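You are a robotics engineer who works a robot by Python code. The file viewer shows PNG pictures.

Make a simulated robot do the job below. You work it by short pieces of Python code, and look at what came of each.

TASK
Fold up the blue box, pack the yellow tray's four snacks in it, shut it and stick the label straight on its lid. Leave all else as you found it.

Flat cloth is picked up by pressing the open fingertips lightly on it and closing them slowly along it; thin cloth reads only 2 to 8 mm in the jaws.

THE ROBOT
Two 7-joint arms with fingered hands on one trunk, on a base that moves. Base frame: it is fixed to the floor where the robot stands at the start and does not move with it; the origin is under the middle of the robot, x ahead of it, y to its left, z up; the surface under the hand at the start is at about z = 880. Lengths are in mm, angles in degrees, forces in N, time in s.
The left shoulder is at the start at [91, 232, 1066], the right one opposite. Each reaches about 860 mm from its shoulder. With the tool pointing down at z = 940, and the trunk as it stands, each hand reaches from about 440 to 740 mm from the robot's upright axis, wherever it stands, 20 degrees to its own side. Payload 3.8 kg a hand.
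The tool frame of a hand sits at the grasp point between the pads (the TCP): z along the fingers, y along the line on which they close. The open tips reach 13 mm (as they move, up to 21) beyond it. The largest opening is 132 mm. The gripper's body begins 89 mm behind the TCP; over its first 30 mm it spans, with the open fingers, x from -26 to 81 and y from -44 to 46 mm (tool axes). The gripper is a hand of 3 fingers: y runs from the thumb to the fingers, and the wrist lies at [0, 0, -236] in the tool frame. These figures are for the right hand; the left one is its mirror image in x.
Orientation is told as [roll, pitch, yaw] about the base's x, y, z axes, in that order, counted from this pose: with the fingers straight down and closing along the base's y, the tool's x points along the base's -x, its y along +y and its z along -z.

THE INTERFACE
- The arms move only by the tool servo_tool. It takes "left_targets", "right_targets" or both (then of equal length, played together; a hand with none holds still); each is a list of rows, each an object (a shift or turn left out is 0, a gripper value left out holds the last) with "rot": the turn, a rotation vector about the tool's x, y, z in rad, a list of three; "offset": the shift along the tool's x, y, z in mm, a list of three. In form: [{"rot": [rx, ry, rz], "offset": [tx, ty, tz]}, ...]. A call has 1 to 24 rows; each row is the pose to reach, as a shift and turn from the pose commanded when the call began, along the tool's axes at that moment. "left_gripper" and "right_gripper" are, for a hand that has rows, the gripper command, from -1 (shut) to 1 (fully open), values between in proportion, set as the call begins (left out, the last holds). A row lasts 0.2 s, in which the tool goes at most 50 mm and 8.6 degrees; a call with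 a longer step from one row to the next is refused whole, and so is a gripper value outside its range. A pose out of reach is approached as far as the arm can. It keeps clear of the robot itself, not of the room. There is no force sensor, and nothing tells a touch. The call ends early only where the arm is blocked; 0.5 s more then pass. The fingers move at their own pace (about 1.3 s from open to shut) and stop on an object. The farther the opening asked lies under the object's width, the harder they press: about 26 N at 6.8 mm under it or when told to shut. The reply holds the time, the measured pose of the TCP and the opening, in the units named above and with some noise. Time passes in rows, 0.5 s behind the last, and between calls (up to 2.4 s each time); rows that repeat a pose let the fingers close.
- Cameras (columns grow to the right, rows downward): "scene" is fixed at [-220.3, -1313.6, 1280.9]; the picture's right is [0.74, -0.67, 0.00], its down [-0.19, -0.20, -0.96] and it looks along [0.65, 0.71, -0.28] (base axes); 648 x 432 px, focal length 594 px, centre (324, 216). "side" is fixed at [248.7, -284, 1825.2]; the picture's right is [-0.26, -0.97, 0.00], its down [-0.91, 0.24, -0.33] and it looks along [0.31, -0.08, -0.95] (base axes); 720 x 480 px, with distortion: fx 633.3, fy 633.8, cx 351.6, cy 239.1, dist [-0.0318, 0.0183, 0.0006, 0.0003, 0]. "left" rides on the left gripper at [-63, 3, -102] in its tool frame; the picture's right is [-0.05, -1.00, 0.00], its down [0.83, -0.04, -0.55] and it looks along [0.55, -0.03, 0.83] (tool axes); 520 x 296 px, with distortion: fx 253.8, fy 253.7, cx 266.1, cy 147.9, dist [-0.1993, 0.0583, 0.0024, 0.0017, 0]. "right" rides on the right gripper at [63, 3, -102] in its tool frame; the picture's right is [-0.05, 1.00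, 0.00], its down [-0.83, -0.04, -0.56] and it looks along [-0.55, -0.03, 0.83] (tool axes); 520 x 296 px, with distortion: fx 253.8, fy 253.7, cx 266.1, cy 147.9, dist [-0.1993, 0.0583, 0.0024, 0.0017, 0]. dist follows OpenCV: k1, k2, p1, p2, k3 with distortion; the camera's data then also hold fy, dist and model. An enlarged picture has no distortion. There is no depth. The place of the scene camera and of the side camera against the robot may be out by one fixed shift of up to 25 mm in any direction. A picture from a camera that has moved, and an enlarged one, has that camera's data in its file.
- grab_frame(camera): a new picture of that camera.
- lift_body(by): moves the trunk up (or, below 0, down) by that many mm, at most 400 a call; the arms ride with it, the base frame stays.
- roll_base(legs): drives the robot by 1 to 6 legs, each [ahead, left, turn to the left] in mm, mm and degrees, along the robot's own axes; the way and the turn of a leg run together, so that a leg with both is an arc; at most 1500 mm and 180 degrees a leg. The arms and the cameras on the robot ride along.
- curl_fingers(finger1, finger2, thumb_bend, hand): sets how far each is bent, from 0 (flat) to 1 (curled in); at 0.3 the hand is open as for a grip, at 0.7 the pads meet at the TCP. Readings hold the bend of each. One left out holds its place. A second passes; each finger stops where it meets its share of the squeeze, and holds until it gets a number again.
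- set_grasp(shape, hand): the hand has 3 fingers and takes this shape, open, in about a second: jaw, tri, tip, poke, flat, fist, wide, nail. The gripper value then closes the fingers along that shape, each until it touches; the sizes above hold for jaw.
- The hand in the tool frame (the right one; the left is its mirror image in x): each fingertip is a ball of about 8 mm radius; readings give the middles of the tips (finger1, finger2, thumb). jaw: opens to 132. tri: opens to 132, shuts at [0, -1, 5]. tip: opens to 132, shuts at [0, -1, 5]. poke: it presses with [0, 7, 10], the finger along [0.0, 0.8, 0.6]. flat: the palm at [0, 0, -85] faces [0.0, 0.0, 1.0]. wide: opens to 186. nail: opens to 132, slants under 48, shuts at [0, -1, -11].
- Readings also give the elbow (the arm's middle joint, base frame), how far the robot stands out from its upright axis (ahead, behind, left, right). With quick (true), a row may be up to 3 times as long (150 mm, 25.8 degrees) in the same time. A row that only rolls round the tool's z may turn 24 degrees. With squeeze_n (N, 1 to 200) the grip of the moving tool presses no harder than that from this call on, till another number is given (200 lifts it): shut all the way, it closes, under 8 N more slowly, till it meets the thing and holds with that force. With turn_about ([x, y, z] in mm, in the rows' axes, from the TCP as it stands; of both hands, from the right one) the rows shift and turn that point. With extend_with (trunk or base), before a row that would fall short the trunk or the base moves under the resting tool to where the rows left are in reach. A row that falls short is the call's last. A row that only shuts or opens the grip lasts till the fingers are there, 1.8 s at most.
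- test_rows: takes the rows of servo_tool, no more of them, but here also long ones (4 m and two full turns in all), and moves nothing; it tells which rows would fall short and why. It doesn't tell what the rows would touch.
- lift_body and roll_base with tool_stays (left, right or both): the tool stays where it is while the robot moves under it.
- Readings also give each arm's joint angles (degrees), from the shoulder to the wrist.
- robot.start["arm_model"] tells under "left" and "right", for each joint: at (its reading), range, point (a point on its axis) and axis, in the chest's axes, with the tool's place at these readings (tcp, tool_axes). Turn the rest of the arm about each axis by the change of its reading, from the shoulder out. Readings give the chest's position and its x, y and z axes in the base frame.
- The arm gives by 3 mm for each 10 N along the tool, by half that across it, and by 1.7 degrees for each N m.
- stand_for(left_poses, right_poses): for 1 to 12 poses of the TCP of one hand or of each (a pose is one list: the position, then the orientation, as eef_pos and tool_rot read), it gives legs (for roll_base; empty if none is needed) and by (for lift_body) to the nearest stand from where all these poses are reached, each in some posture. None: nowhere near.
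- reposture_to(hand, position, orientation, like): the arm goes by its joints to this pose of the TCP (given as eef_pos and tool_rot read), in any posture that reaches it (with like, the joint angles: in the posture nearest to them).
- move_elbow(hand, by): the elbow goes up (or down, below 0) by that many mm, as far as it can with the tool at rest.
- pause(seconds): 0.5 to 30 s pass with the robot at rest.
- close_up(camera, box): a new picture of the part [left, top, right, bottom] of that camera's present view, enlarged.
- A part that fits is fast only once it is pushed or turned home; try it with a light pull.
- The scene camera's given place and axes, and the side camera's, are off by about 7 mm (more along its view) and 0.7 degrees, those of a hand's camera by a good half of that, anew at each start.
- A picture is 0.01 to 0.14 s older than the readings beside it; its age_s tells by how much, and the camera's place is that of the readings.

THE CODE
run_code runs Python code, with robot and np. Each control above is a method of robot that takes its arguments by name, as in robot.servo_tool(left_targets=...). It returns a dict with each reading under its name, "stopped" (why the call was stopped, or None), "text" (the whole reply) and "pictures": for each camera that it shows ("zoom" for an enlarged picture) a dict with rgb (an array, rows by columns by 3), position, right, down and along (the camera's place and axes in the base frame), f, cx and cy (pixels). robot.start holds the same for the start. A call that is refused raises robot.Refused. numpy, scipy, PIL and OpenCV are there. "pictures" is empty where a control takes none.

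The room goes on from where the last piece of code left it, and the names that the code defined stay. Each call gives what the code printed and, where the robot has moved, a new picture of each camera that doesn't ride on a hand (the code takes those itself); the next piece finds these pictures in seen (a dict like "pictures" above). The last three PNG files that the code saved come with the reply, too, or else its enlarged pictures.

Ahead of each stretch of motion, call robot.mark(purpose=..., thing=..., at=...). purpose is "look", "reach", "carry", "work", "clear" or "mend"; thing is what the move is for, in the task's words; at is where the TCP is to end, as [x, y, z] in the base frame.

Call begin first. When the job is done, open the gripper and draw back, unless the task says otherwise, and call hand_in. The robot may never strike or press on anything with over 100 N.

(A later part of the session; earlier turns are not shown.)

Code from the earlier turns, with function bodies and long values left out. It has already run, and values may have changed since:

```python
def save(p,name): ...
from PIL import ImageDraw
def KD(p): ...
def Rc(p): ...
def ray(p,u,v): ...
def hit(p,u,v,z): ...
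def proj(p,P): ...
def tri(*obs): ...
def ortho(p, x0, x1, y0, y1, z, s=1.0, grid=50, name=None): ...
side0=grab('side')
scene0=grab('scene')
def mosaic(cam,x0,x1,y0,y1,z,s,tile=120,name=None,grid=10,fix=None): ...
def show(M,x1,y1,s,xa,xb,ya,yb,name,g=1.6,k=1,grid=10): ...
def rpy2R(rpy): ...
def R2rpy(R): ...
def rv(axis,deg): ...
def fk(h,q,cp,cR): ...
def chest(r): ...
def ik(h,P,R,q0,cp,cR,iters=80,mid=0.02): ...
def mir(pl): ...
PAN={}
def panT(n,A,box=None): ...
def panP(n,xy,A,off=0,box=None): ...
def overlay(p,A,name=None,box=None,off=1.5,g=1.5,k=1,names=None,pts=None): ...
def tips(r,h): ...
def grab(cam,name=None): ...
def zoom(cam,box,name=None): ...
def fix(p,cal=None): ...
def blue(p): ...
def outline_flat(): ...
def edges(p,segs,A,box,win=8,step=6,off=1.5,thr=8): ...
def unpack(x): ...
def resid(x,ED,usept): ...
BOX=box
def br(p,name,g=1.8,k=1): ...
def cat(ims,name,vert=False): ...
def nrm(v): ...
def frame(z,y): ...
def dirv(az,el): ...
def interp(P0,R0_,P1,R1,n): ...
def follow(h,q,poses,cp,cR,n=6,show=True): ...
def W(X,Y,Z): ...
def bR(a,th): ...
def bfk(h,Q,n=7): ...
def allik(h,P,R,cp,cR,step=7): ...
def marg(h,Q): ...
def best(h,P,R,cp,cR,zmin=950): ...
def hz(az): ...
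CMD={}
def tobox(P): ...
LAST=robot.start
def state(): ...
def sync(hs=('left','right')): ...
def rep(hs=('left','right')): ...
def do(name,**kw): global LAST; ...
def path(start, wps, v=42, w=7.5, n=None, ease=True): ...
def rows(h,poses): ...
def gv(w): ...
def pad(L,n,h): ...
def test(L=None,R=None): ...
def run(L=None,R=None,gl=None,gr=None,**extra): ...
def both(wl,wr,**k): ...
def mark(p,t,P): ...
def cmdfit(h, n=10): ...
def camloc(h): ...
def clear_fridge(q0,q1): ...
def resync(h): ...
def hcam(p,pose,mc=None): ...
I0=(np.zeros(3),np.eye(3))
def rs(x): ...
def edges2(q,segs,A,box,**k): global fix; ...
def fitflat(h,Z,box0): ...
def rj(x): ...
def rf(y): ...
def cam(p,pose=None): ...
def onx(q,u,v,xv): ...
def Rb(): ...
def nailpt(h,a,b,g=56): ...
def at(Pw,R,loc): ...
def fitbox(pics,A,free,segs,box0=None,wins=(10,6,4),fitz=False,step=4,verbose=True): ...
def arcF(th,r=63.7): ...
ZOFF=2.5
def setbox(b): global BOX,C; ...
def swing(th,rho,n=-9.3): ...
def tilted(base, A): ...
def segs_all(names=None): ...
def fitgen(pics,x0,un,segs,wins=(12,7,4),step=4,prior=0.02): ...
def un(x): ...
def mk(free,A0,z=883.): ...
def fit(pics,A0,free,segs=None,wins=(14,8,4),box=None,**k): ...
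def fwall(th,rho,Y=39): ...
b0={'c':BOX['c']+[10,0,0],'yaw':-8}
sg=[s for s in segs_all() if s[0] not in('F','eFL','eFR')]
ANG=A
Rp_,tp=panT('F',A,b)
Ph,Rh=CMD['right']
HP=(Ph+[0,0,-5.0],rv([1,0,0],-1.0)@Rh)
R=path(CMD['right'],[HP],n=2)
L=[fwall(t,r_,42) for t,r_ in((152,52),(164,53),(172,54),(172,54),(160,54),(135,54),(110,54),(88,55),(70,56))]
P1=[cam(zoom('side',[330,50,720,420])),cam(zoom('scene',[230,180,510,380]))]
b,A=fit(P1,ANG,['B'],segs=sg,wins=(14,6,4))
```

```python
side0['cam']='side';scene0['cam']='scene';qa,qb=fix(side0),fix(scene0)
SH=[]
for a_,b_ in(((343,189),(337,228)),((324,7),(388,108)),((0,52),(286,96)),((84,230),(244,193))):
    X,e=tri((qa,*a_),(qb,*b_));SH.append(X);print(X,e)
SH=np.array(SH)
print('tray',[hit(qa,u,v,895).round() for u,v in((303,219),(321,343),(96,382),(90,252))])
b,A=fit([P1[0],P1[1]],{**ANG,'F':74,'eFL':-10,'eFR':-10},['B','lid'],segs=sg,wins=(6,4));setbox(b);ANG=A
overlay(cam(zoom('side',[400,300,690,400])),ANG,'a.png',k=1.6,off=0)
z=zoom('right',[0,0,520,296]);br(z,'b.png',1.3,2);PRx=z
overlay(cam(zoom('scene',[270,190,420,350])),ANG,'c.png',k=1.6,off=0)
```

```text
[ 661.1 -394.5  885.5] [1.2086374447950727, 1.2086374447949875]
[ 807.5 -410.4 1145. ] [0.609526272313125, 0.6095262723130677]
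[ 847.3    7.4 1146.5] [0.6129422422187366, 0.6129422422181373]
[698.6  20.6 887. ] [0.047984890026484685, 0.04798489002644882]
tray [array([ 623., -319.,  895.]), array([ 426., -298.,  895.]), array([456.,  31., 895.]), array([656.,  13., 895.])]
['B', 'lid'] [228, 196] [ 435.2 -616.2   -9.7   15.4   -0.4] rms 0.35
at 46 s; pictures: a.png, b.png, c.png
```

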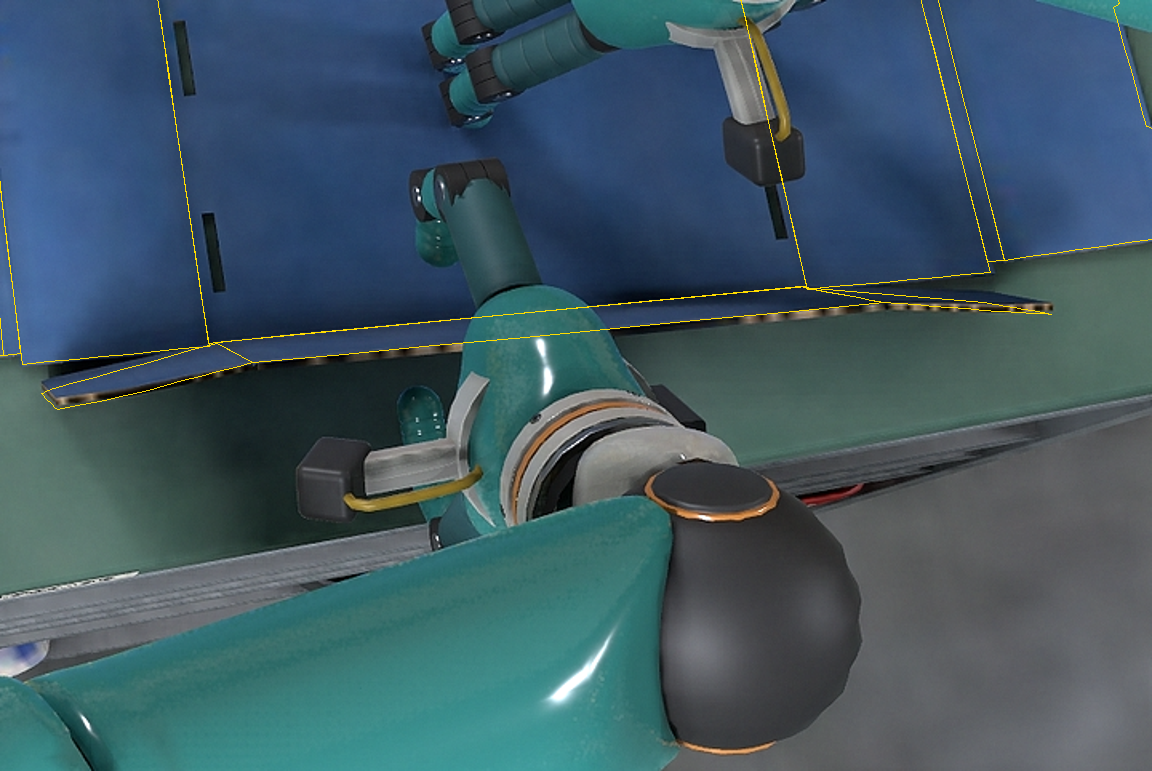

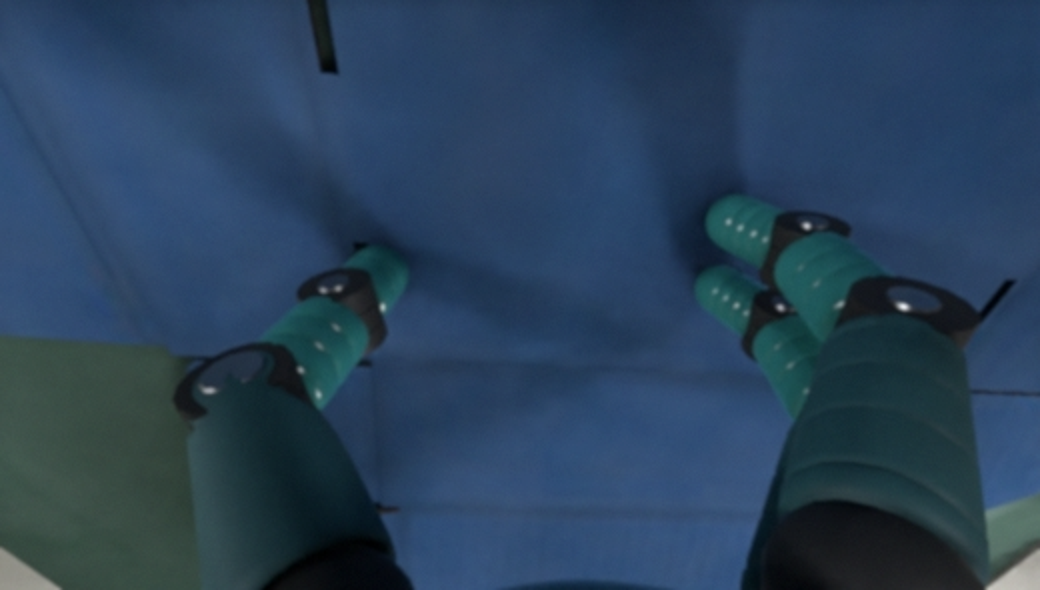

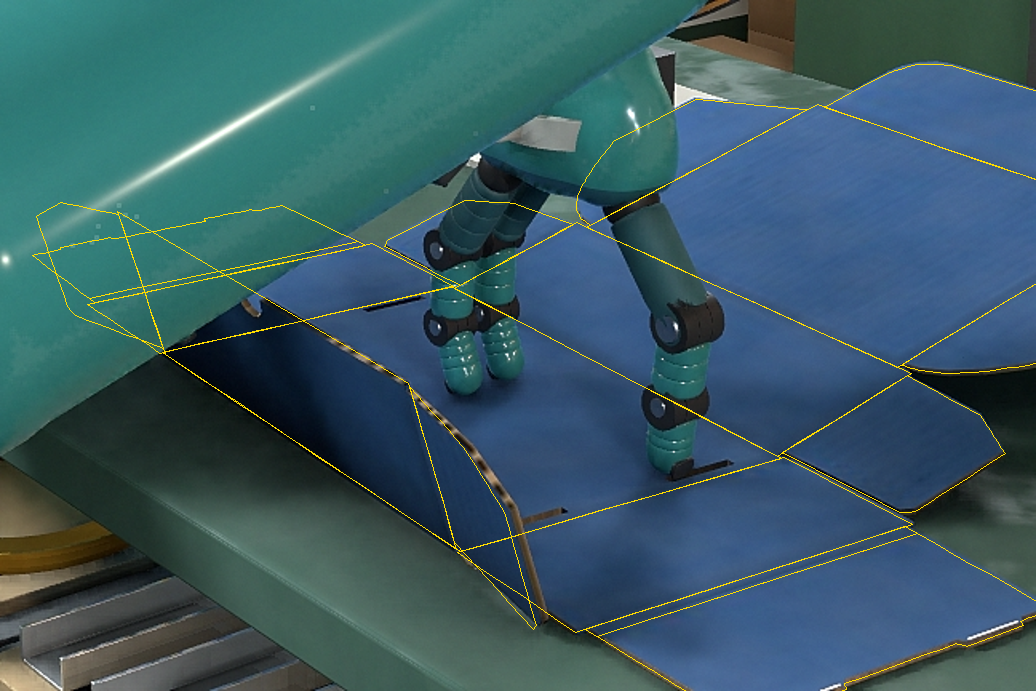

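```python
ANG.update(F=74,eFL=-6,eFR=-6,lid=0)
q=hcam(PRx,I0)
for nm,uv,xv in(('dip',(805,222),22),('pip',(905,295),23),('tdip',(333,286),11.5),('tpip',(225,376),13)): print(nm,onx(q,uv[0]/2,uv[1]/2,xv))
def finger(ty,tz,g,base=(27,-91),L1=49,L2=33,L3=22):
    g=np.radians(g);T=np.array([ty,tz]);D=T-L3*np.array([-np.sin(g),np.cos(g)]);B=np.array(base,float)
    d=np.linalg.norm(D-B);u=(D-B)/d;a=min((L1**2-L2**2+d*d)/(2*d),L1);hh=np.sqrt(max(L1**2-a*a,0))
    return B,B+a*u+hh*np.array([u[1],-u[0]]),D,T
def hand(h,w,shape='jaw',slant=None):
    # spheres (x,y,z,r,tag) in the tool frame; tags: 0,1 finger tips, 2 thumb tip, 3 fingers, 4 thumb, 5 body, 6 camera
    S=[];sx=1 if h=='right' else -1
    for x_,sy,tag,dr in((12*sx,1,0,0),(-12*sx,1,1,0),(0,-1,2,0.8)):
        if shape=='jaw': ty,tz,g=w/2+8+dr,5-dr,(np.interp(w,[0,90,132],[10,18,-12]) if slant is None else slant)
        else: ty,tz,g=w/2+8+dr,-11-dr,56 if sy>0 else 64
        B,Pp,D,T=finger(ty,tz,g)
        for a,b_,r0,r1,n in((B,Pp,11.5,11.5,5),(Pp,D,11,10,4),(D,T,10,7.8,4)):
            for u in np.linspace(0,1,n,endpoint=False):
                p=a+(b_-a)*u;S.append((x_,sy*p[0],p[1],(r0 if u==0 else min(r1+0.6,r0-0.8))+dr,3 if sy>0 else 4))
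        S.append((x_,sy*T[0],T[1],7.8+dr,tag))
        gg=np.radians(g);nl=T+6.3*np.array([-np.sin(gg),np.cos(gg)])+6.3*np.array([np.cos(gg),np.sin(gg)])
        S.append((x_,sy*nl[0],nl[1],2.2,tag))
    for y in(-19,0,19):
        for z in(-112,-128): S.append((0,y,z,28,5))
    for z in(-150,-175,-200): S.append((0,0,z,36,5))
    S+=[(0,0,-236,48,5),(63*sx,3,-106,21,6),(40*sx,3,-118,11,6),(-27*sx,0,-128,14,5)]
    return np.array(S,float)
def place(S,pose): S=S.copy();S[:,:3]=S[:,:3]@pose[1].T+pose[0];return S
def armsph(h,q,cp,cR):
    P,R,pts,ax=fk(h,q,cp,cR);S=[]
    for u in np.linspace(0,1,8): S.append((*(pts[5]+(pts[3]-pts[5])*u),42+14*u,7))
    S.append((*pts[3],62,7))
    for u in np.linspace(0,1,6): S.append((*(pts[3]+(pts[1]-pts[3])*u),55,7))
    return np.array(S)
def polyd(X,pl):
    pl=np.array(pl,float);a=pl;b_=np.roll(pl,-1,0);ab=b_-a;ap=X[:,None,:2]-a[None]
    t=np.clip((ap*ab).sum(2)/(ab*ab).sum(1),0,1);d=np.linalg.norm(ap-t[...,None]*ab,axis=2).min(1)
    cr=((a[None,:,1]>X[:,None,1])!=(b_[None,:,1]>X[:,None,1]))&(X[:,None,0]<a[None,:,0]+(X[:,None,1]-a[None,:,1])*ab[None,:,0]/np.where(ab[:,1]==0,1e-9,ab[:,1])[None])
    d[cr.sum(1)%2==1]=0
    return np.hypot(d,np.maximum(np.abs(X[:,2])-1.5,0))
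def cbox(): return {**BOX,'c':BOX['c']-[0,0,ZOFF]}
def pand(S,n,A,box=None):
    R,t=panT(n,A,box or cbox());return polyd((S[:,:3]-t)@R,PAN[n][3])-S[:,3]
e1=nrm(SH[3]-SH[0]);e3=nrm(np.cross(e1,SH[1]-SH[0]));e2=np.cross(e3,e1);RS=np.stack([e1,e2,e3],1);SHP=((SH-SH[0])@RS)[:,:2]
def envd(S):
    o={}
    o['sheet']=polyd((S[:,:3]-SH[0])@RS,SHP)-S[:,3]-2
    xe=294+0.1*(S[:,1]+580);o['table']=np.hypot(np.maximum(xe-S[:,0],0),np.maximum(S[:,2]-879,0))-S[:,3]
    d=polyd(np.c_[S[:,:2],np.zeros(len(S))],[(623,-319),(426,-298),(456,31),(656,13)]);o['tray']=np.hypot(d,np.maximum(S[:,2]-905,0))-S[:,3]
    o['fridge']=np.minimum(np.hypot(S[:,0]-374,S[:,1]+1136)-12,np.hypot(np.maximum(296-S[:,0],0),S[:,1]+1182))-S[:,3]
    return o
TAG=['f1','f2','th','fing','thumb','body','cam','arm']
def clear(S,A,other=None,lim=12,box=None,skip=()):
    o={n:pand(S,n,A,box) for n in PAN if n not in skip};o.update(envd(S))
    if other is not None: o['other']=(np.linalg.norm(S[:,None,:3]-other[None,:,:3],axis=2)-S[:,None,3]-other[None,:,3]).min(1)
    out=[]
    for n,d in o.items():
        if n in skip: continue
        for m in(S[:,4]<=2,S[:,4]>2):
            if m.any() and d[m].min()<(lim if n!='other' and n!='fridge' else max(lim,30)): i=np.argmin(np.where(m,d,1e9));out.append('%s:%s %.1f'%(n,TAG[int(S[i,4])],d[i]))
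    return ', '.join(out)
def drawS(p,S,A,name,k=1.4):
    I=overlay(p,A,None,k=k,off=0);d=ImageDraw.Draw(I)
    for s_ in S:
        c=s_[:3]+[0,0,ZOFF*0];z=(c-p['position'])@p['along']
        if z<30: continue
        u,v=(proj(p,c)[0]+.5)*k-.5;r_=s_[3]*p['f']/z*k;d.ellipse([u-r_,v-r_,u+r_,v+r_],outline=(255,80,80))
    I.save(name)
cp,cR=chest(LAST);S_=state()
ALL=np.vstack([place(hand('left',42,'nail'),S_['left']),place(hand('right',90),S_['right']),armsph('left',LAST['left_joint angles'],cp,cR),armsph('right',LAST['right_joint angles'],cp,cR)])
drawS(cam(zoom('side',[330,150,720,480])),ALL,ANG,'a.png');drawS(cam(zoom('scene',[180,90,480,350])),ALL,ANG,'b.png')
print(clear(place(hand('left',42,'nail'),S_['left']),ANG,place(hand('right',90),S_['right'])))
```

```text
dip [ 22.   58.1 -19.4]
pip [ 23.   57.4 -51.7]
tdip [ 11.5 -54.9 -21.6]
tpip [ 13.  -60.6 -54.7]
F:f2 11.5
at 46 s; pictures: a.png, b.png
```

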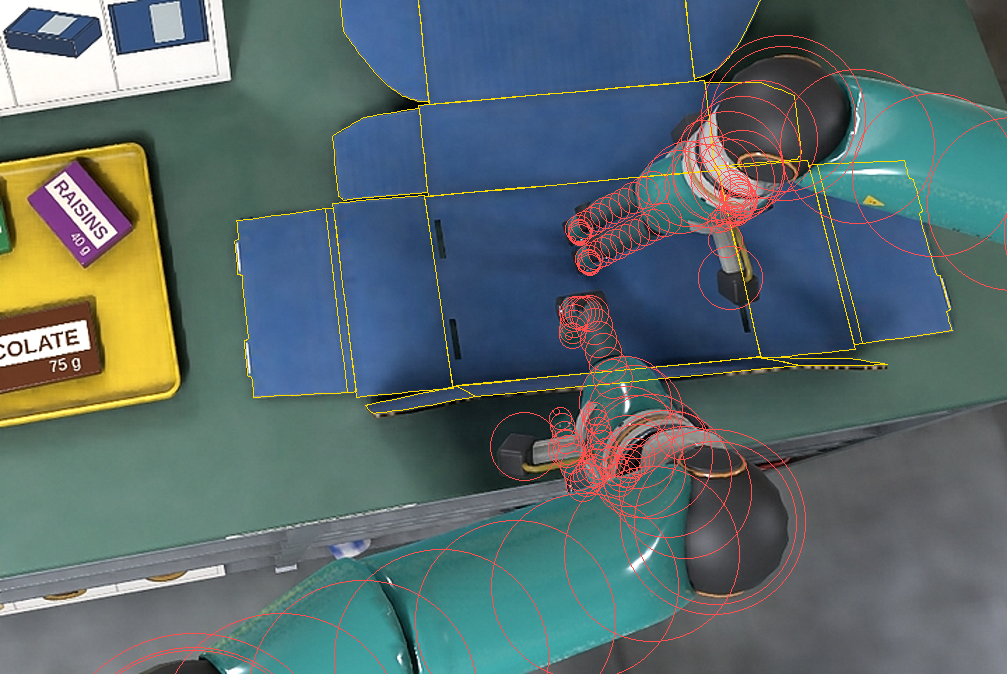

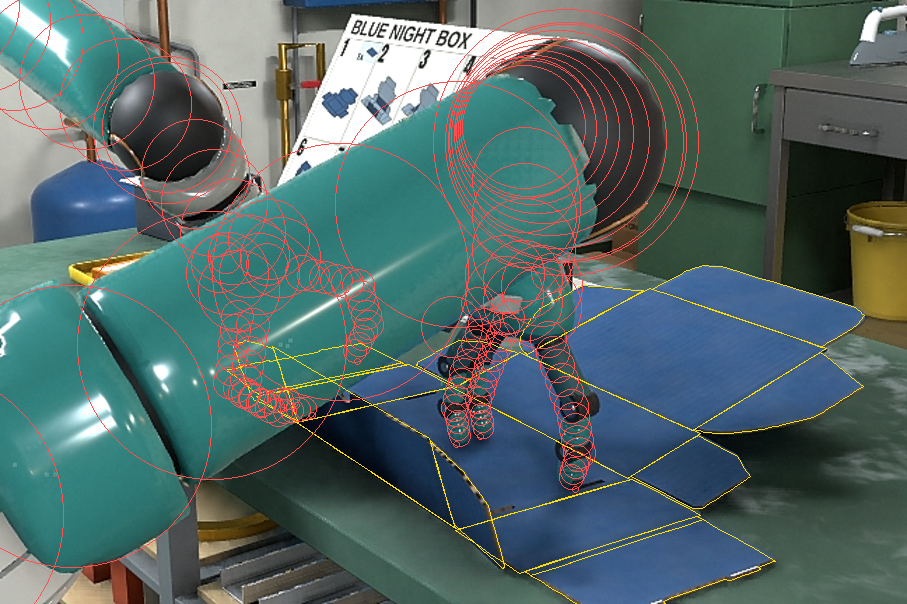

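```python
def finger(ty,tz,g,base=(27,-91),L1=49,L2=33,L3=23):
    g=np.radians(g);T=np.array([ty,tz]);D=T-L3*np.array([-np.sin(g),np.cos(g)]);B=np.array(base,float)
    d=np.linalg.norm(D-B);u=(D-B)/d;a=min((L1**2-L2**2+d*d)/(2*d),L1);hh=np.sqrt(max(L1**2-a*a,0))
    return B,B+a*u+hh*np.array([u[1],-u[0]]),D,T
_hand=hand
def hand(h,w,shape='jaw',slant=None):
    if shape=='jaw' and slant is None: slant=np.interp(w,[0,90,132],[15,12,-12])
    S=_hand(h,w,shape,slant);S[S[:,3]==48,3]=42;return S
def armsph(h,q,cp,cR):
    P,R,pts,ax=fk(h,q,cp,cR);S=[]
    for u in np.linspace(0,1,9): S.append((*(pts[5]+(pts[3]-pts[5])*u),36+9*u,7))
    S.append((*pts[3],53,7))
    for u in np.linspace(0,1,7): S.append((*(pts[3]+(pts[1]-pts[3])*u),48,7))
    return np.array(S)
def onpanel(S,n,A,xy,Rw,side=-1,tags=(0,),ref=None,gap=0.):
    # pose with the tagged spheres just touching the panel's face (side -1: outer), ref point over xy
    R,t=panT(n,A,cbox());m=np.isin(S[:,4],tags);loc=S[m]
    ref=loc[np.argmax(loc[:,3]),:3] if ref is None else np.array(ref,float)
    nz=R[:,2]*side;rel=(loc[:,:3]-ref)@Rw.T;off=(loc[:,3]-rel@nz).max()+1.5+gap
    return (t+R@np.array([xy[0],xy[1],0])+nz*off-Rw@ref,Rw)
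HR0=hand('right',0)
def backpose(th,rho,Y,az,el,roll,gap=0):
    z=dirv(az,el);t=np.radians(roll);xw=np.array([-np.sin(t),0,np.cos(t)]);xw=nrm(xw-z*(xw@z))
    Rw=Rb()@np.stack([xw,np.cross(z,xw),z],1)
    return onpanel(HR0,'B',{**ANG,'B':th},(74+rho,Y),Rw,gap=gap)
KB=[(15.4,172,-140,72,13,20,6),(25,165,-138,75,14,28,6),(40,150,-132,80,15,42,4),(55,125,-118,86,17,55,2),(70,85,-100,95,22,68,0),(85,62,-92,102,30,78,0),(100,58,-90,104,38,88,0),(120,58,-90,102,45,95,0),(135,58,-90,98,50,100,0),(152,58,-90,95,52,105,0)]
cpn=cp+[75,0,0]
for k in KB:
    ps=backpose(*k);print(k[0],tobox(ps[0]).round(),clear(place(HR0,ps),{**ANG,'B':k[0]},lim=10));print('     ',best('right',*ps,cpn,cR))
RH=Rb()@frame([0,0,-1],hz(180));LH=(W(0,228,15.8),RH);print(best('left',*LH,cpn,cR))
for th in(90,120,152): print(clear(place(hand('left',98),LH),{**ANG,'B':th},lim=30))
```

```text
15.4 [ 238. -147.   20.] dR:f1 6.0, dR:fing -4.9, table:f2 2.7, table:fing 3.8
       | [ 113   69 -110   68   32   46  133] m37 el[  274 -1052  1082] | [ 120   67 -124   67 -136  -49  -53] m23 el[  282 -1037  1103]
25 [ 227. -146.   45.] dR:f1 6.0, dR:fing -6.3
       | [ 112   72 -103   69   21   46  133] m39 el[  264 -1062  1087] | [ 77  61 -33  69 135 -53  -9] m29 el[  246 -1065   957]
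40 [ 198. -141.   75.] dR:f1 4.0, dR:fing -9.7
       | [112  76 -96  74   9  48 127] m45 el[  251 -1075  1095] | [ 76  61 -26  73 129 -59 -18] m35 el[  244 -1067   957]
55 [ 160. -127.   86.] lid:f1 8.5, dR:f1 2.0, dR:fing -11.0
       | [110  78 -89  80   0  50 120] m52 el[  242 -1084  1095] | [ 76  63 -26  78 130 -62 -28] m34 el[  240 -1073   963]
70 [ 121. -108.   69.] B:f1 8.2, B:thumb 9.7, lid:f1 0.0, lid:fing -0.8, eBR:thumb 4.0, dR:f1 1.5, dR:fing -6.2
       | [111  76 -89  82  -8  54 112] m58 el[  249 -1077  1096] | [ 77  60 -26  81 126 -70 -38] m38 el[  248 -1063   958]
85 [ 100. -100.   55.] B:f1 0.0, B:fing 0.3, lid:f1 4.1, lid:fing 1.2, eBR:fing 5.7, dR:fing 1.4
       | [114  74 -89  81 -18  59 112] m56 el[  260 -1065  1102] | [ 83  61 -33  80 125 -76 -45] m39 el[  261 -1056   978]
100 [ 86. -97.  55.] B:f1 -0.0, B:fing 1.3, lid:f1 7.4, lid:fing 4.0, eBR:fing 9.2, dR:cam -1.5
       | [113  73 -82  85 -32  62 117] m53 el[  261 -1064  1102] | [ 89  64 -40  84 123 -76 -47] m39 el[  266 -1057  1006]
120 [ 66. -97.  54.] B:f1 -0.0, B:fing 2.5, lid:f1 7.4, lid:fing 5.8, eBR:th 9.4, eBR:thumb 7.8, dR:cam 0.2
       | [121  76 -89  93 -37  58 120] m49 el[  251 -1067  1129] | [ 93  69 -47  92 120 -73 -45] m42 el[  260 -1069  1034]
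135 [ 53. -98.  48.] B:f1 0.0, B:fing 3.3, lid:f1 7.4, lid:fing 6.7, eBR:th 6.9, eBR:thumb 5.7
       | [122  77 -89 100 -46  55 127] m44 el[  244 -1071  1136] | [ 98  72 -54  99 118 -68 -42] m45 el[  253 -1076  1058]
152 [ 41. -97.  37.] B:th -2.2, B:thumb 0.9, lid:f1 7.4, lid:fing 8.0, eBR:th 4.7, eBR:thumb 3.0
       | [117  78 -82 105 -55  55 132] m39 el[  241 -1079  1121] | [ 88  68 -40 104 107 -74 -37] m40 el[  252 -1075  1017]
 | [ 136   72 -103   97  -70   79   39] m34 el[ 259 -188 1177] | [ 131   73  -96   97  108  -82 -140] m32 el[ 261 -183 1162]
oL:f2 22.2, oL:fing 23.6, sL:f2 16.0, sL:fing 17.8, iL:f1 -1.5, iL:fing 5.1, table:f1 1.5, table:fing 8.1
oL:f2 22.2, oL:fing 23.6, sL:f2 16.0, sL:fing 17.8, iL:f1 -1.5, iL:fing 5.1, dL:body 21.4, table:f1 1.5, table:fing 8.1
oL:f2 22.2, oL:fing 23.6, sL:f2 16.0, sL:fing 17.8, iL:f1 -1.5, iL:fing 5.1, table:f1 1.5, table:fing 8.1
at 46 s; pictures: none, as the robot has not moved
```

```python
KB=[(15.4,172,-140,68,15,20,3),(25,165,-140,72,15,28,6),(40,150,-134,80,15,42,6),(55,125,-120,90,15,55,4),(70,88,-104,101,19,70,1),(85,62,-97,107,24,83,0),(100,58,-97,107,28,96,0),(120,58,-97,102,32,112,0),(137,58,-97,97,38,124,0),(153,58,-97,93,44,134,0)]
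def check(h,poses,S,As,cp,cR,other=None,q=None,lim=10,zmin=1000,br_=1):
    for i,(ps,A) in enumerate(zip(poses,As)):
        Q,el=allik(h,*ps,cp,cR);m=(Q[:,5]*br_>0)&(el[:,2]>zmin)
        if not m.any(): print(i,'unreachable');continue
        Q=Q[m];el=el[m];j=np.argmax(marg(h,Q)) if q is None else np.argmin(np.abs(Q-q).sum(1)*0.15-marg(h,Q).clip(max=35));q=Q[j]
        SS=np.vstack([place(S[i] if isinstance(S,list) else S,ps),armsph(h,q,cp,cR)])
        print(i,tobox(ps[0]).round(),q.round().astype(int),'m%.0f'%marg(h,q),el[j].round().astype(int),clear(SS,A,other,lim=lim),'| fridge %.0f'%envd(SS)['fridge'].min())
for d in([75,50,0],[60,70,0]):
    cpn=cp+d;print(d);check('right',[backpose(*k) for k in KB],HR0,[{**ANG,'B':k[0]} for k in KB],cpn,cR,place(hand('left',98),LH));print(best('left',*LH,cpn,cR))
```

```text
[75, 50, 0]
0 [ 237. -147.   23.] [ 113   74 -110   69   29   45  136] m36 [  255 -1022  1089] dR:f1 3.0, dR:fing -7.6, table:f2 5.7, table:fing 7.1 | fridge 72
1 [ 226. -148.   45.] [ 115   75 -110   68   24   50  131] m37 [  252 -1024  1098] dR:f1 6.0, dR:fing -6.7 | fridge 68
2 [ 200. -143.   74.] [ 118   76 -110   67   19   58  120] m37 [  249 -1024  1110] dR:f1 6.0, dR:fing -7.6 | fridge 67
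3 [ 162. -128.   85.] [ 120   76 -110   67   16   66  109] m37 [  251 -1021  1115] dR:f1 4.0, dR:fing -6.3 | fridge 73
4 [ 123. -111.   71.] [ 121   73 -110   68    9   73   97] m37 [  261 -1010  1117] lid:f1 1.0, lid:fing 1.4, dR:f1 1.1, dR:fing 0.1 | fridge 88
5 [ 101. -103.   55.] [ 122   72 -110   70    3   74   89] m37 [  265 -1004  1120] B:f1 -0.0, B:fing 0.7, lid:f1 4.1, lid:fing 2.1, eBR:f1 10.0, eBR:fing 4.5, dR:f1 7.9, dR:fing 2.7 | fridge 96
6 [  87. -102.   55.] [ 124   75 -110   76   -2   70   81] m37 [  254 -1013  1131] B:f1 0.0, B:fing 1.4, lid:f1 7.4, lid:fing 4.6, eBR:f1 10.0, eBR:fing 5.8, dR:fing 5.6 | fridge 96
7 [  68. -101.   55.] [ 128   81 -110   88   -8   59   73] m37 [  227 -1034  1144] B:f1 -0.0, B:fing 1.9, lid:f1 7.4, lid:fing 5.7, eBR:f1 10.0, eBR:fing 6.8, dR:fing 6.8 | fridge 96
8 [  53. -101.   49.] [ 131   85 -110   98  -19   51   74] m37 [  208 -1046  1154] B:f1 0.0, B:fing 2.6, lid:f1 7.4, lid:fing 6.3, eBR:fing 8.1, dR:fing 8.1 | fridge 104
9 [  41. -100.   40.] [ 133   87 -110  104  -31   46   79] m37 [  199 -1050  1160] B:f1 -0.0, B:fing 3.3, lid:f1 7.4, lid:fing 7.2, eBR:th 8.2, eBR:thumb 7.6, dR:fing 9.2 | fridge 111
 | [132  66 -96  96 -71  81  46] m34 el[ 283 -164 1166] | [ 132   66  -96   96  109  -81 -134] m34 el[ 283 -164 1166]
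[60, 70, 0]
0 [ 237. -147.   23.] [ 112   72 -110   60   28   51  139] m33 [ 249 -993 1080] dR:f1 3.0, dR:fing -7.6, table:f2 5.7, table:fing 7.1 | fridge 90
1 [ 226. -148.   45.] [ 114   72 -110   59   24   55  133] m37 [ 247 -994 1089] dR:f1 6.0, dR:fing -6.7 | fridge 86
2 [ 200. -143.   74.] [ 117   73 -110   58   19   64  121] m37 [ 245 -994 1101] dR:f1 6.0, dR:fing -7.6 | fridge 85
3 [ 162. -128.   85.] [ 118   73 -110   58   16   72  109] m37 [ 247 -991 1106] dR:f1 4.0, dR:fing -6.3 | fridge 91
4 [ 123. -111.   71.] [ 119   70 -110   59   10   78   97] m37 [ 256 -981 1108] lid:f1 1.0, lid:fing 1.4, dR:f1 1.1, dR:fing 0.1 | fridge 106
5 [ 101. -103.   55.] [ 120   70 -110   62    4   79   88] m36 [ 258 -976 1112] B:f1 -0.0, B:fing 0.7, lid:f1 4.1, lid:fing 2.1, eBR:f1 10.0, eBR:fing 4.5, dR:f1 7.9, dR:fing 2.7 | fridge 117
6 [  87. -102.   55.] [ 123   73 -110   69   -1   75   80] m37 [ 246 -987 1125] B:f1 0.0, B:fing 1.4, lid:f1 7.4, lid:fing 4.6, eBR:f1 10.0, eBR:fing 5.8, dR:fing 5.6 | fridge 115
7 [  68. -101.   55.] [ 126   80 -110   82   -8   64   71] m37 [  218 -1010  1141] B:f1 -0.0, B:fing 1.9, lid:f1 7.4, lid:fing 5.7, eBR:f1 10.0, eBR:fing 6.8, dR:fing 6.8 | fridge 112
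8 [  53. -101.   49.] [ 130   84 -110   92  -17   55   71] m37 [  196 -1024  1151] B:f1 0.0, B:fing 2.6, lid:f1 7.4, lid:fing 6.3, eBR:fing 8.1, dR:fing 8.1 | fridge 120
9 [  41. -100.   40.] [ 132   87 -110   99  -28   50   75] m37 [  186 -1030  1157] B:f1 -0.0, B:fing 3.3, lid:f1 7.4, lid:fing 7.2, eBR:th 8.2, eBR:thumb 7.6, dR:fing 9.2 | fridge 130
 | [132  62 -96  91 -71  82  45] m33 el[ 281 -165 1165] | [ 132   62  -96   91  109  -82 -135] m33 el[ 281 -165 1165]
at 46 s; pictures: none, as the robot has not moved
```

```python
def seq(h,segs,start=None):
    out=[];cur=start or CMD[h]
    for wps,kw in segs:
        out+=path(cur,wps,**kw);cur=out[-1]
    return out
def sim(h,poses,S,A,other=None,lim=8,q=None,cpR=None,every=1):
    cp,cR=cpR or chest(LAST);q=np.array(LAST[h+'_joint angles'],float) if q is None else q
    for i,ps in enumerate(poses):
        q,e,a,el=ik(h,*ps,q,cp,cR,iters=22,mid=0.01)
        SS=np.vstack([place(S[i] if isinstance(S,list) else S,ps),armsph(h,q,cp,cR)])
        o=other[i] if isinstance(other,list) else other
        c=clear(SS,A[i] if isinstance(A,list) else A,o,lim=lim)
        if i%every==0 or c or i==len(poses)-1: print(h[0],i,tobox(ps[0]).round(),q.round().astype(int),'ERR %.0f'%e if e>2 or a>2 else '',c)
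    return q
SHIFT=np.array([65,57,0.])
p0=backpose(*KB[0]);pre=(p0[0]-70*p0[1][:,2]+[0,0,0],p0[1])
Rmid=(pre[0]-SHIFT+[0,0,45],pre[1])
Ph,Rh=CMD['right'];Pl,Rl=CMD['left']
R=path(CMD['right'],[(Ph+[0,0,40],Rh),(W(60,-130,100),interp(Ph,Rh,*Rmid,3)[0][1]),Rmid])
L=path(CMD['left'],[(Pl+[-10,0,55],Rl),(LH[0]-SHIFT+[0,0,95],LH[1])],n=len(R))
sim('right',R,hand('right',60),ANG,[place(hand('left',70,'nail'),p) for p in L],every=3);sim('left',L,hand('left',70,'nail'),ANG,every=3)
test(L,R)
```

```text
r 0 [ 21. -50.  27.] [ 137   42 -101   72  -64   82  146]  
r 3 [ 40. -88.  72.] [136  53 -97  70 -55  82 148]  
r 6 [  62. -133.  100.] [135  63 -98  68 -42  78 150]  
r 9 [  89. -174.   96.] [ 130   71 -101   67  -28   70  151]  
r 12 [ 116. -215.   92.] [ 124   78 -103   67  -12   63  151]  
r 13 [ 125. -228.   91.] [ 122   79 -104   67   -6   60  150]  fridge:arm 21.3
r 14 [ 134. -242.   89.] [ 120   81 -104   68    0   58  150]  fridge:arm 5.6
r 15 [ 143. -256.   88.] [ 118   83 -104   68    6   55  149]  fridge:arm -6.4
r 16 [ 152. -270.   87.] [ 115   84 -104   69   12   52  149]  fridge:arm -13.5
r 17 [ 157. -276.   86.] [ 115   85 -104   70   16   51  148]  fridge:arm -18.7
l 0 [-80.  40.  63.] [ 138   59  -89  123 -100   77   89]  
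l 3 [-87.  39. 102.] [135  60 -78 121 -96  85  86]  
l 6 [-83.  60. 112.] [134  62 -76 116 -90  86  77]  
l 9 [-75.  89. 111.] [133  64 -77 109 -83  88  67]  
l 12 [-67. 118. 111.] [133  65 -79 101 -77  91  58]  
l 15 [-59. 147. 111.] [134  64 -82  92 -72  94  48]  
l 17 [-54. 161. 111.] [135  64 -84  87 -69  96  43]  
18 rows: every row is in reach
left fingertips at the last pose, as now bent (base frame): [[381.0, -431.0, 999.0], [377.0, -455.0, 1000.0], [439.0, -453.0, 1001.0]]
right fingertips at the last pose, as now bent (base frame): [[590.0, -928.0, 992.0], [594.0, -937.0, 970.0], [501.0, -889.0, 946.0]]
at 46 s; pictures: scene, side
```

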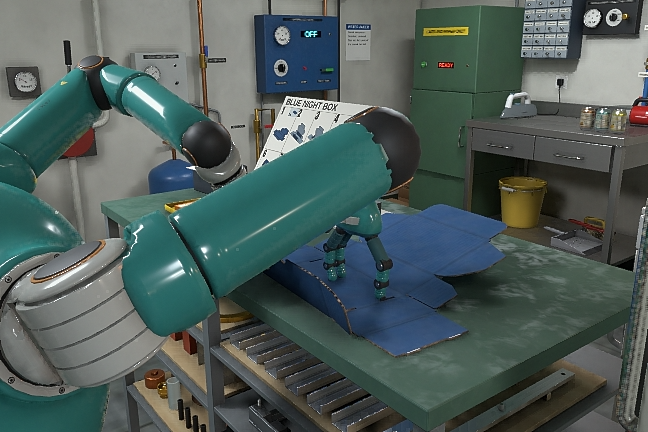

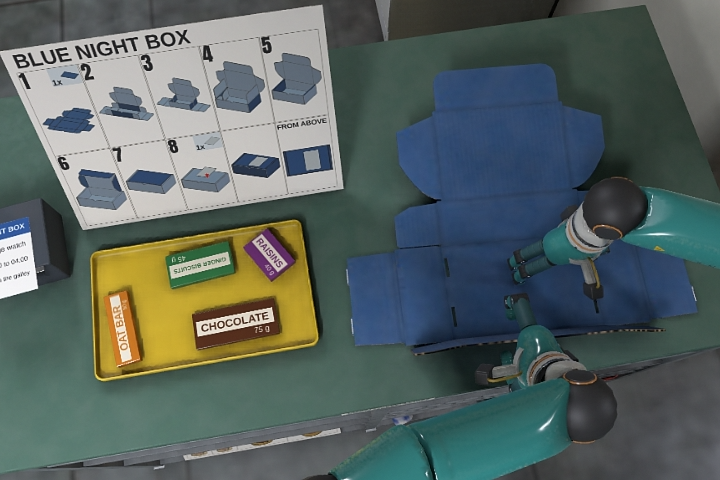

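```python
Rfull=R;Lfull=L
R=path(CMD['right'],[(Ph+[0,0,40],Rh),Rfull[7]],n=8);L=path(CMD['left'],[(Pl+[-10,0,55],Rl),(Lfull[13][0],Lfull[8][1])],n=8)
sim('right',R,hand('right',60),ANG,[place(hand('left',70,'nail'),p) for p in L],every=7);sim('left',L,hand('left',98),ANG,every=7)
mark('reach','blue box back wall',p0[0])
run(L,R,gr=0)
r=do('roll_base',legs=[[65,57,0]])
for h in('left','right'): resync(h)
rep()
br(grab('right'),'a.png',1.3,2)
```

```text
r 0 [ 21. -50.  45.] [ 139   42 -100   71  -63   84  145]  
r 7 [  71. -146.   98.] [133  66 -99  67 -38  75 150]  
l 0 [-81.  40.  67.] [139  59 -89 123 -99  77  89]  
l 7 [-64. 127. 111.] [131  70 -76 110 -86  87  63]  
NOTE ["left joints allow a turn about the tool's z of: [230.0, -110.0]", "right joints allow a turn about the tool's z of: [40.0, -330.0]"]
t 55.2 stopped None base [-76.9, -553.9, -0.0] chest [-31.1, -555.3, 1053.0]
left tcp [ 457.7 -420.6  988.5] rpy [-19.7   0.   82. ] lag [ 0.2  0.7 -1.3] rotlag [0. 0. 0.] w 42.8 nail [0.6, 0.6, 0.42]
   q [146.  70. -95. 111. -80.  76.  62.] elbow [240.0, -145.5, 1219.0] tips [[-12.3, 29.6, -9.5], [12.4, 29.9, -10.6], [-0.5, -31.3, -12.0]] 
   tips in box [[-42.2, 207.9, 108.5], [-42.1, 183.2, 109.4], [14.6, 197.8, 131.3]]
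right tcp [ 545.7 -714.8  976.8] rpy [ 27.1  19.7 -32.3] lag [ 0.2  0.7 -0.3] rotlag [0. 0. 0.] w 0.1 jaw [0.73, 0.73, 0.73]
   q [130.  67. -94.  68. -41.  77. 152.] elbow [274.6, -960.4, 1159.8] tips [[11.9, 0.4, 3.2], [-11.9, -0.6, 3.3], [0.0, -1.8, 1.8]] 
   tips in box [[115.0, -72.3, 99.3], [135.2, -81.6, 90.8], [124.4, -79.1, 95.5]]
at 55 s; pictures: scene, side, a.png
```

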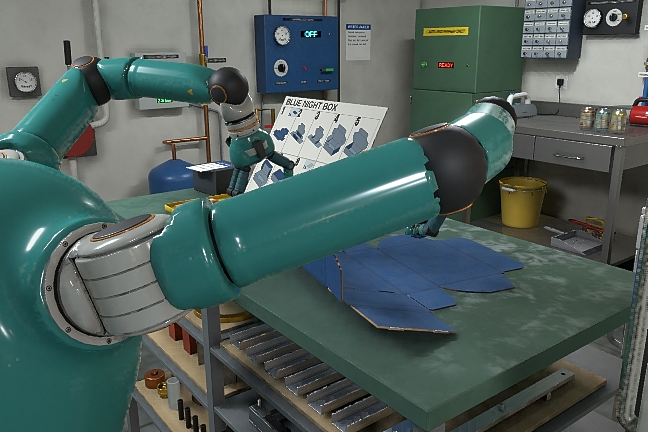

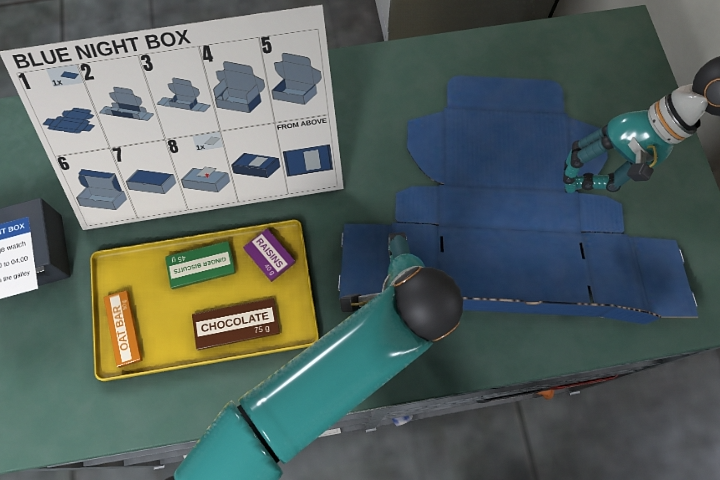

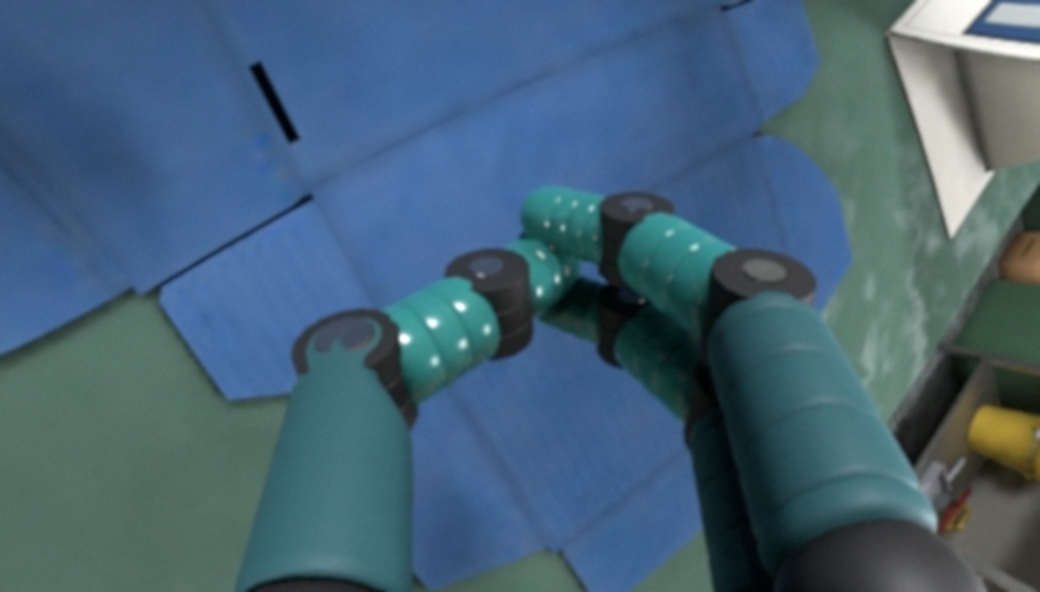

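```python
PRx=zoom('right',[0,0,520,296]);br(PRx,'c.png',1.3,2)
P1=[cam(zoom('side',[330,50,720,420])),cam(zoom('scene',[260,200,540,380]))]
def unp(x):
    A={**ANG,'B':x[3]};b=tilted({'c':np.array([x[0],x[1],883.]),'yaw':x[2]},{'B':x[4]});return b,A
x=fitgen(P1,[440,-616,-13,17,15],unp,sg,wins=(30,18,10,5))
b,A=unp(x);BT=b
for q_,nm in zip(P1,('a.png','b.png')): overlay(q_,A,nm,k=1.4,box=b)
```

```text
[242, 198] [ 455.5 -608.5  -18.    15.9   15.9] rms 0.82
at 55 s; pictures: c.png, a.png, b.png
```

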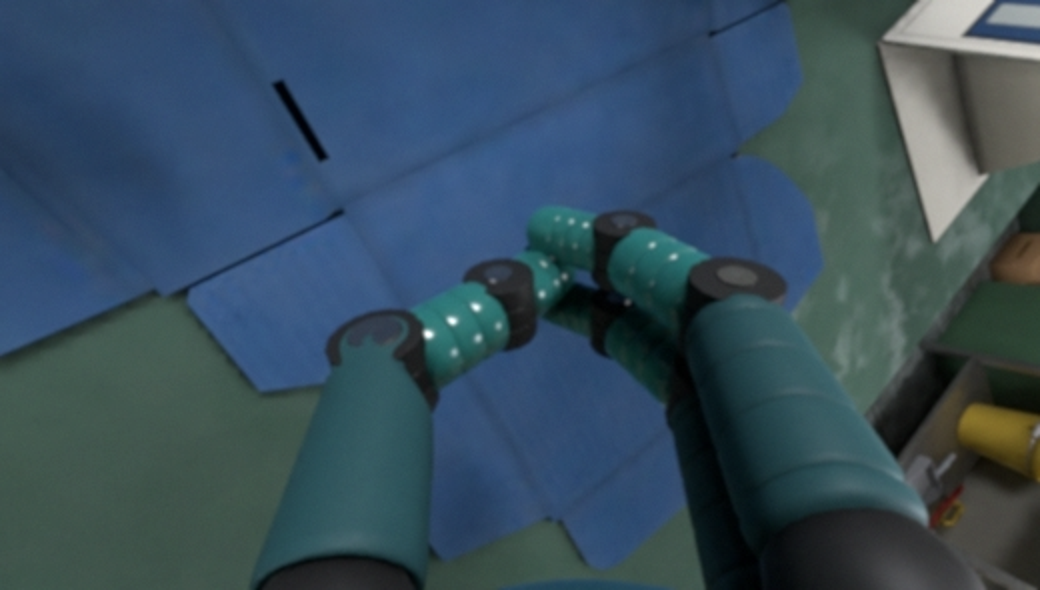

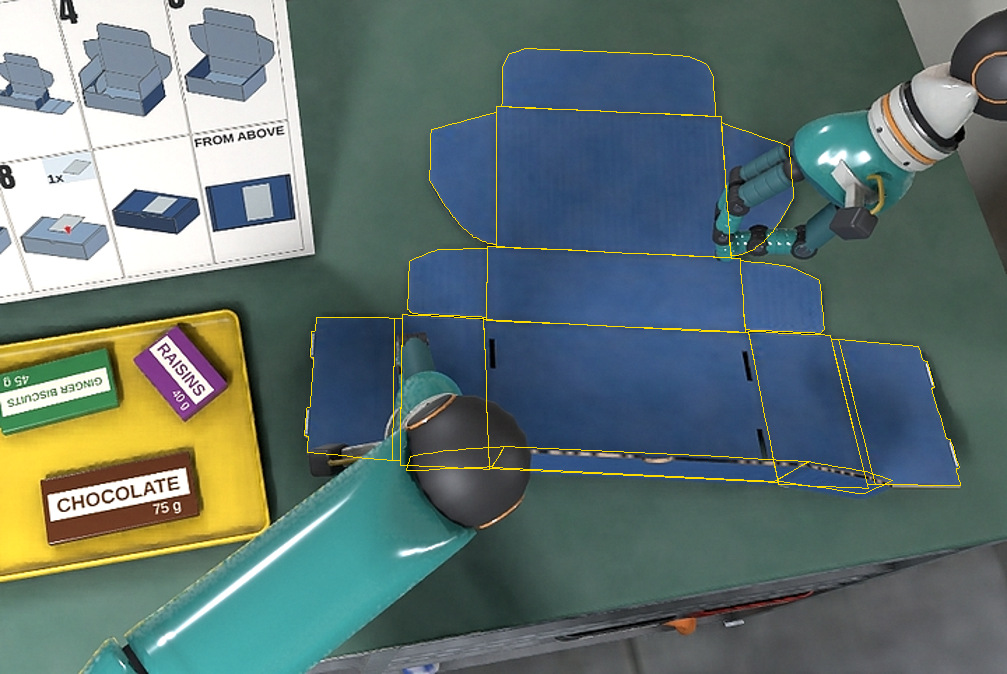

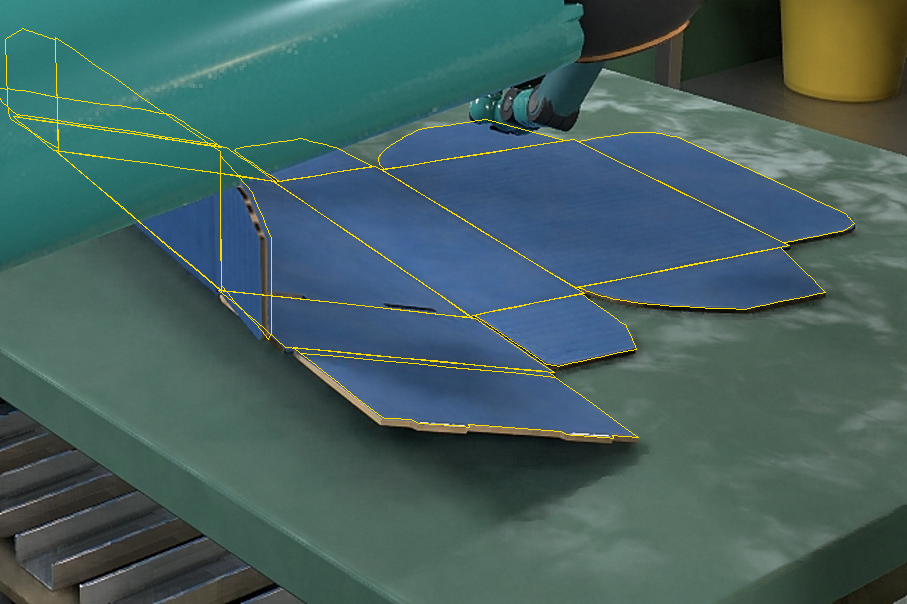

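```python
setbox({'c':[455.5,-608.5,883],'yaw':-18.0});ANG.update(B=16,F=76)
q=hcam(PRx,I0)
for nm,uv,xv in(('dip',(624,222),22),('pip',(737,276),23),('tdip',(499,273),11.5),('tpip',(375,331),13)): print(nm,onx(q,uv[0]/2,uv[1]/2,xv))
def hand(h,w,shape='jaw',slant=None):
    if shape=='jaw' and slant is None: slant=np.interp(w,[-16,0,40,90,132],[56,50,32,12,-12])
    S=_hand(h,w,shape,slant);S[S[:,3]==48,3]=42
    if w<0: S[S[:,4]<5,2]-=1.5
    return S
HR0=hand('right',-15.5);print(HR0[[0,5,9,13,14]])
drawS(hcam(PRx,I0),HR0[HR0[:,4]<5],{},'a.png',k=2)
cp,cR=chest(LAST)
RH=Rb()@frame([0,0,-1],hz(180));LH=(W(0,228,15.8),RH);print(best('left',*LH,cp,cR))
KB=[(16,172,-140,68,15,20,3),(25,165,-140,72,15,28,6),(40,150,-134,80,15,42,6),(55,125,-120,90,15,55,4),(70,88,-104,101,19,70,1),(85,62,-97,107,24,83,0),(100,58,-97,107,28,96,0),(120,58,-97,102,32,112,0),(137,58,-97,97,38,124,0),(153,58,-97,93,44,134,0)]
check('right',[backpose(*k) for k in KB],HR0,[{**ANG,'B':k[0]} for k in KB],cp,cR,place(hand('left',98),LH))
```

```text
dip [ 22.   17.6 -14.7]
pip [ 23.   33.3 -43.5]
tdip [ 11.5 -13.6 -18.6]
tpip [ 13.  -36.8 -42.8]
[[ 12.   27.  -92.5  11.5   3. ]
 [ 12.   22.5 -43.7  11.    3. ]
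 [ 12.   19.3  -9.4  10.    3. ]
 [ 12.    0.2   3.5   7.8   0. ]
 [ 12.   -1.4  12.3   2.2   0. ]]
 | [ 135   56 -103   78  -66   80   27] m35 el[ 297 -204 1171] | [ 122   57  -82   78  102  -90 -150] m22 el[ 305 -190 1123]
0 [ 244. -147.   27.] [ 113   79 -110   74   34   37  133] m37 [  228 -1031  1098] dR:f1 3.0, dR:fing -8.2, table:f2 7.5, table:fing 9.3 | fridge 69
1 [ 233. -148.   48.] [ 115   80 -110   73   28   41  130] m37 [  225 -1033  1106] dR:f1 6.0, dR:fing -5.2 | fridge 65
2 [ 206. -141.   79.] [ 119   81 -110   73   21   49  120] m37 [  220 -1034  1119] dR:f1 6.0, dR:fing -6.3 | fridge 64
3 [ 166. -125.   90.] [ 121   81 -110   74   17   57  109] m37 [  223 -1030  1124] dR:f1 4.0, dR:fing -6.2 | fridge 71
4 [ 125. -107.   77.] [ 122   78 -110   74   10   63   99] m37 [  234 -1019  1125] lid:f1 1.0, lid:fing 0.4, dR:f1 1.1, dR:fing -0.4 | fridge 86
5 [101. -98.  61.] [ 123   76 -110   75    4   65   92] m37 [  240 -1012  1128] B:f1 0.0, B:fing 0.3, lid:f1 4.1, lid:fing 0.9, eBR:fing 9.2, dR:f1 7.9, dR:fing 2.5 | fridge 97
6 [ 86. -97.  61.] [ 125   79 -110   81   -2   61   85] m37 [  230 -1019  1138] B:f1 -0.0, B:fing 0.8, lid:f1 7.4, lid:fing 2.3, eBR:f1 10.0, eBR:fing 9.6, dR:fing 4.6 | fridge 100
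7 [ 65. -96.  60.] [ 128   84 -110   93  -10   50   79] m37 [  205 -1036  1150] B:f1 0.0, B:fing 1.3, lid:f1 7.4, lid:fing 3.5, eBR:f1 10.0, eBR:fing 9.9, dR:fing 5.8 | fridge 106
8 [ 49. -95.  54.] [ 132   87 -110  102  -23   43   83] m37 [  189 -1045  1158] B:f1 0.0, B:fing 2.0, lid:f1 7.4, lid:fing 4.6, eBR:f1 10.0, dR:fing 7.4 | fridge 119
9 [ 37. -95.  44.] [ 134   88 -110  108  -37   39   91] m36 [  185 -1046  1163] B:f1 -0.0, B:fing 3.2, lid:f1 7.6, lid:fing 5.9, eBR:thumb 9.3, dR:fing 9.2 | fridge 123
at 55 s; pictures: a.png
```

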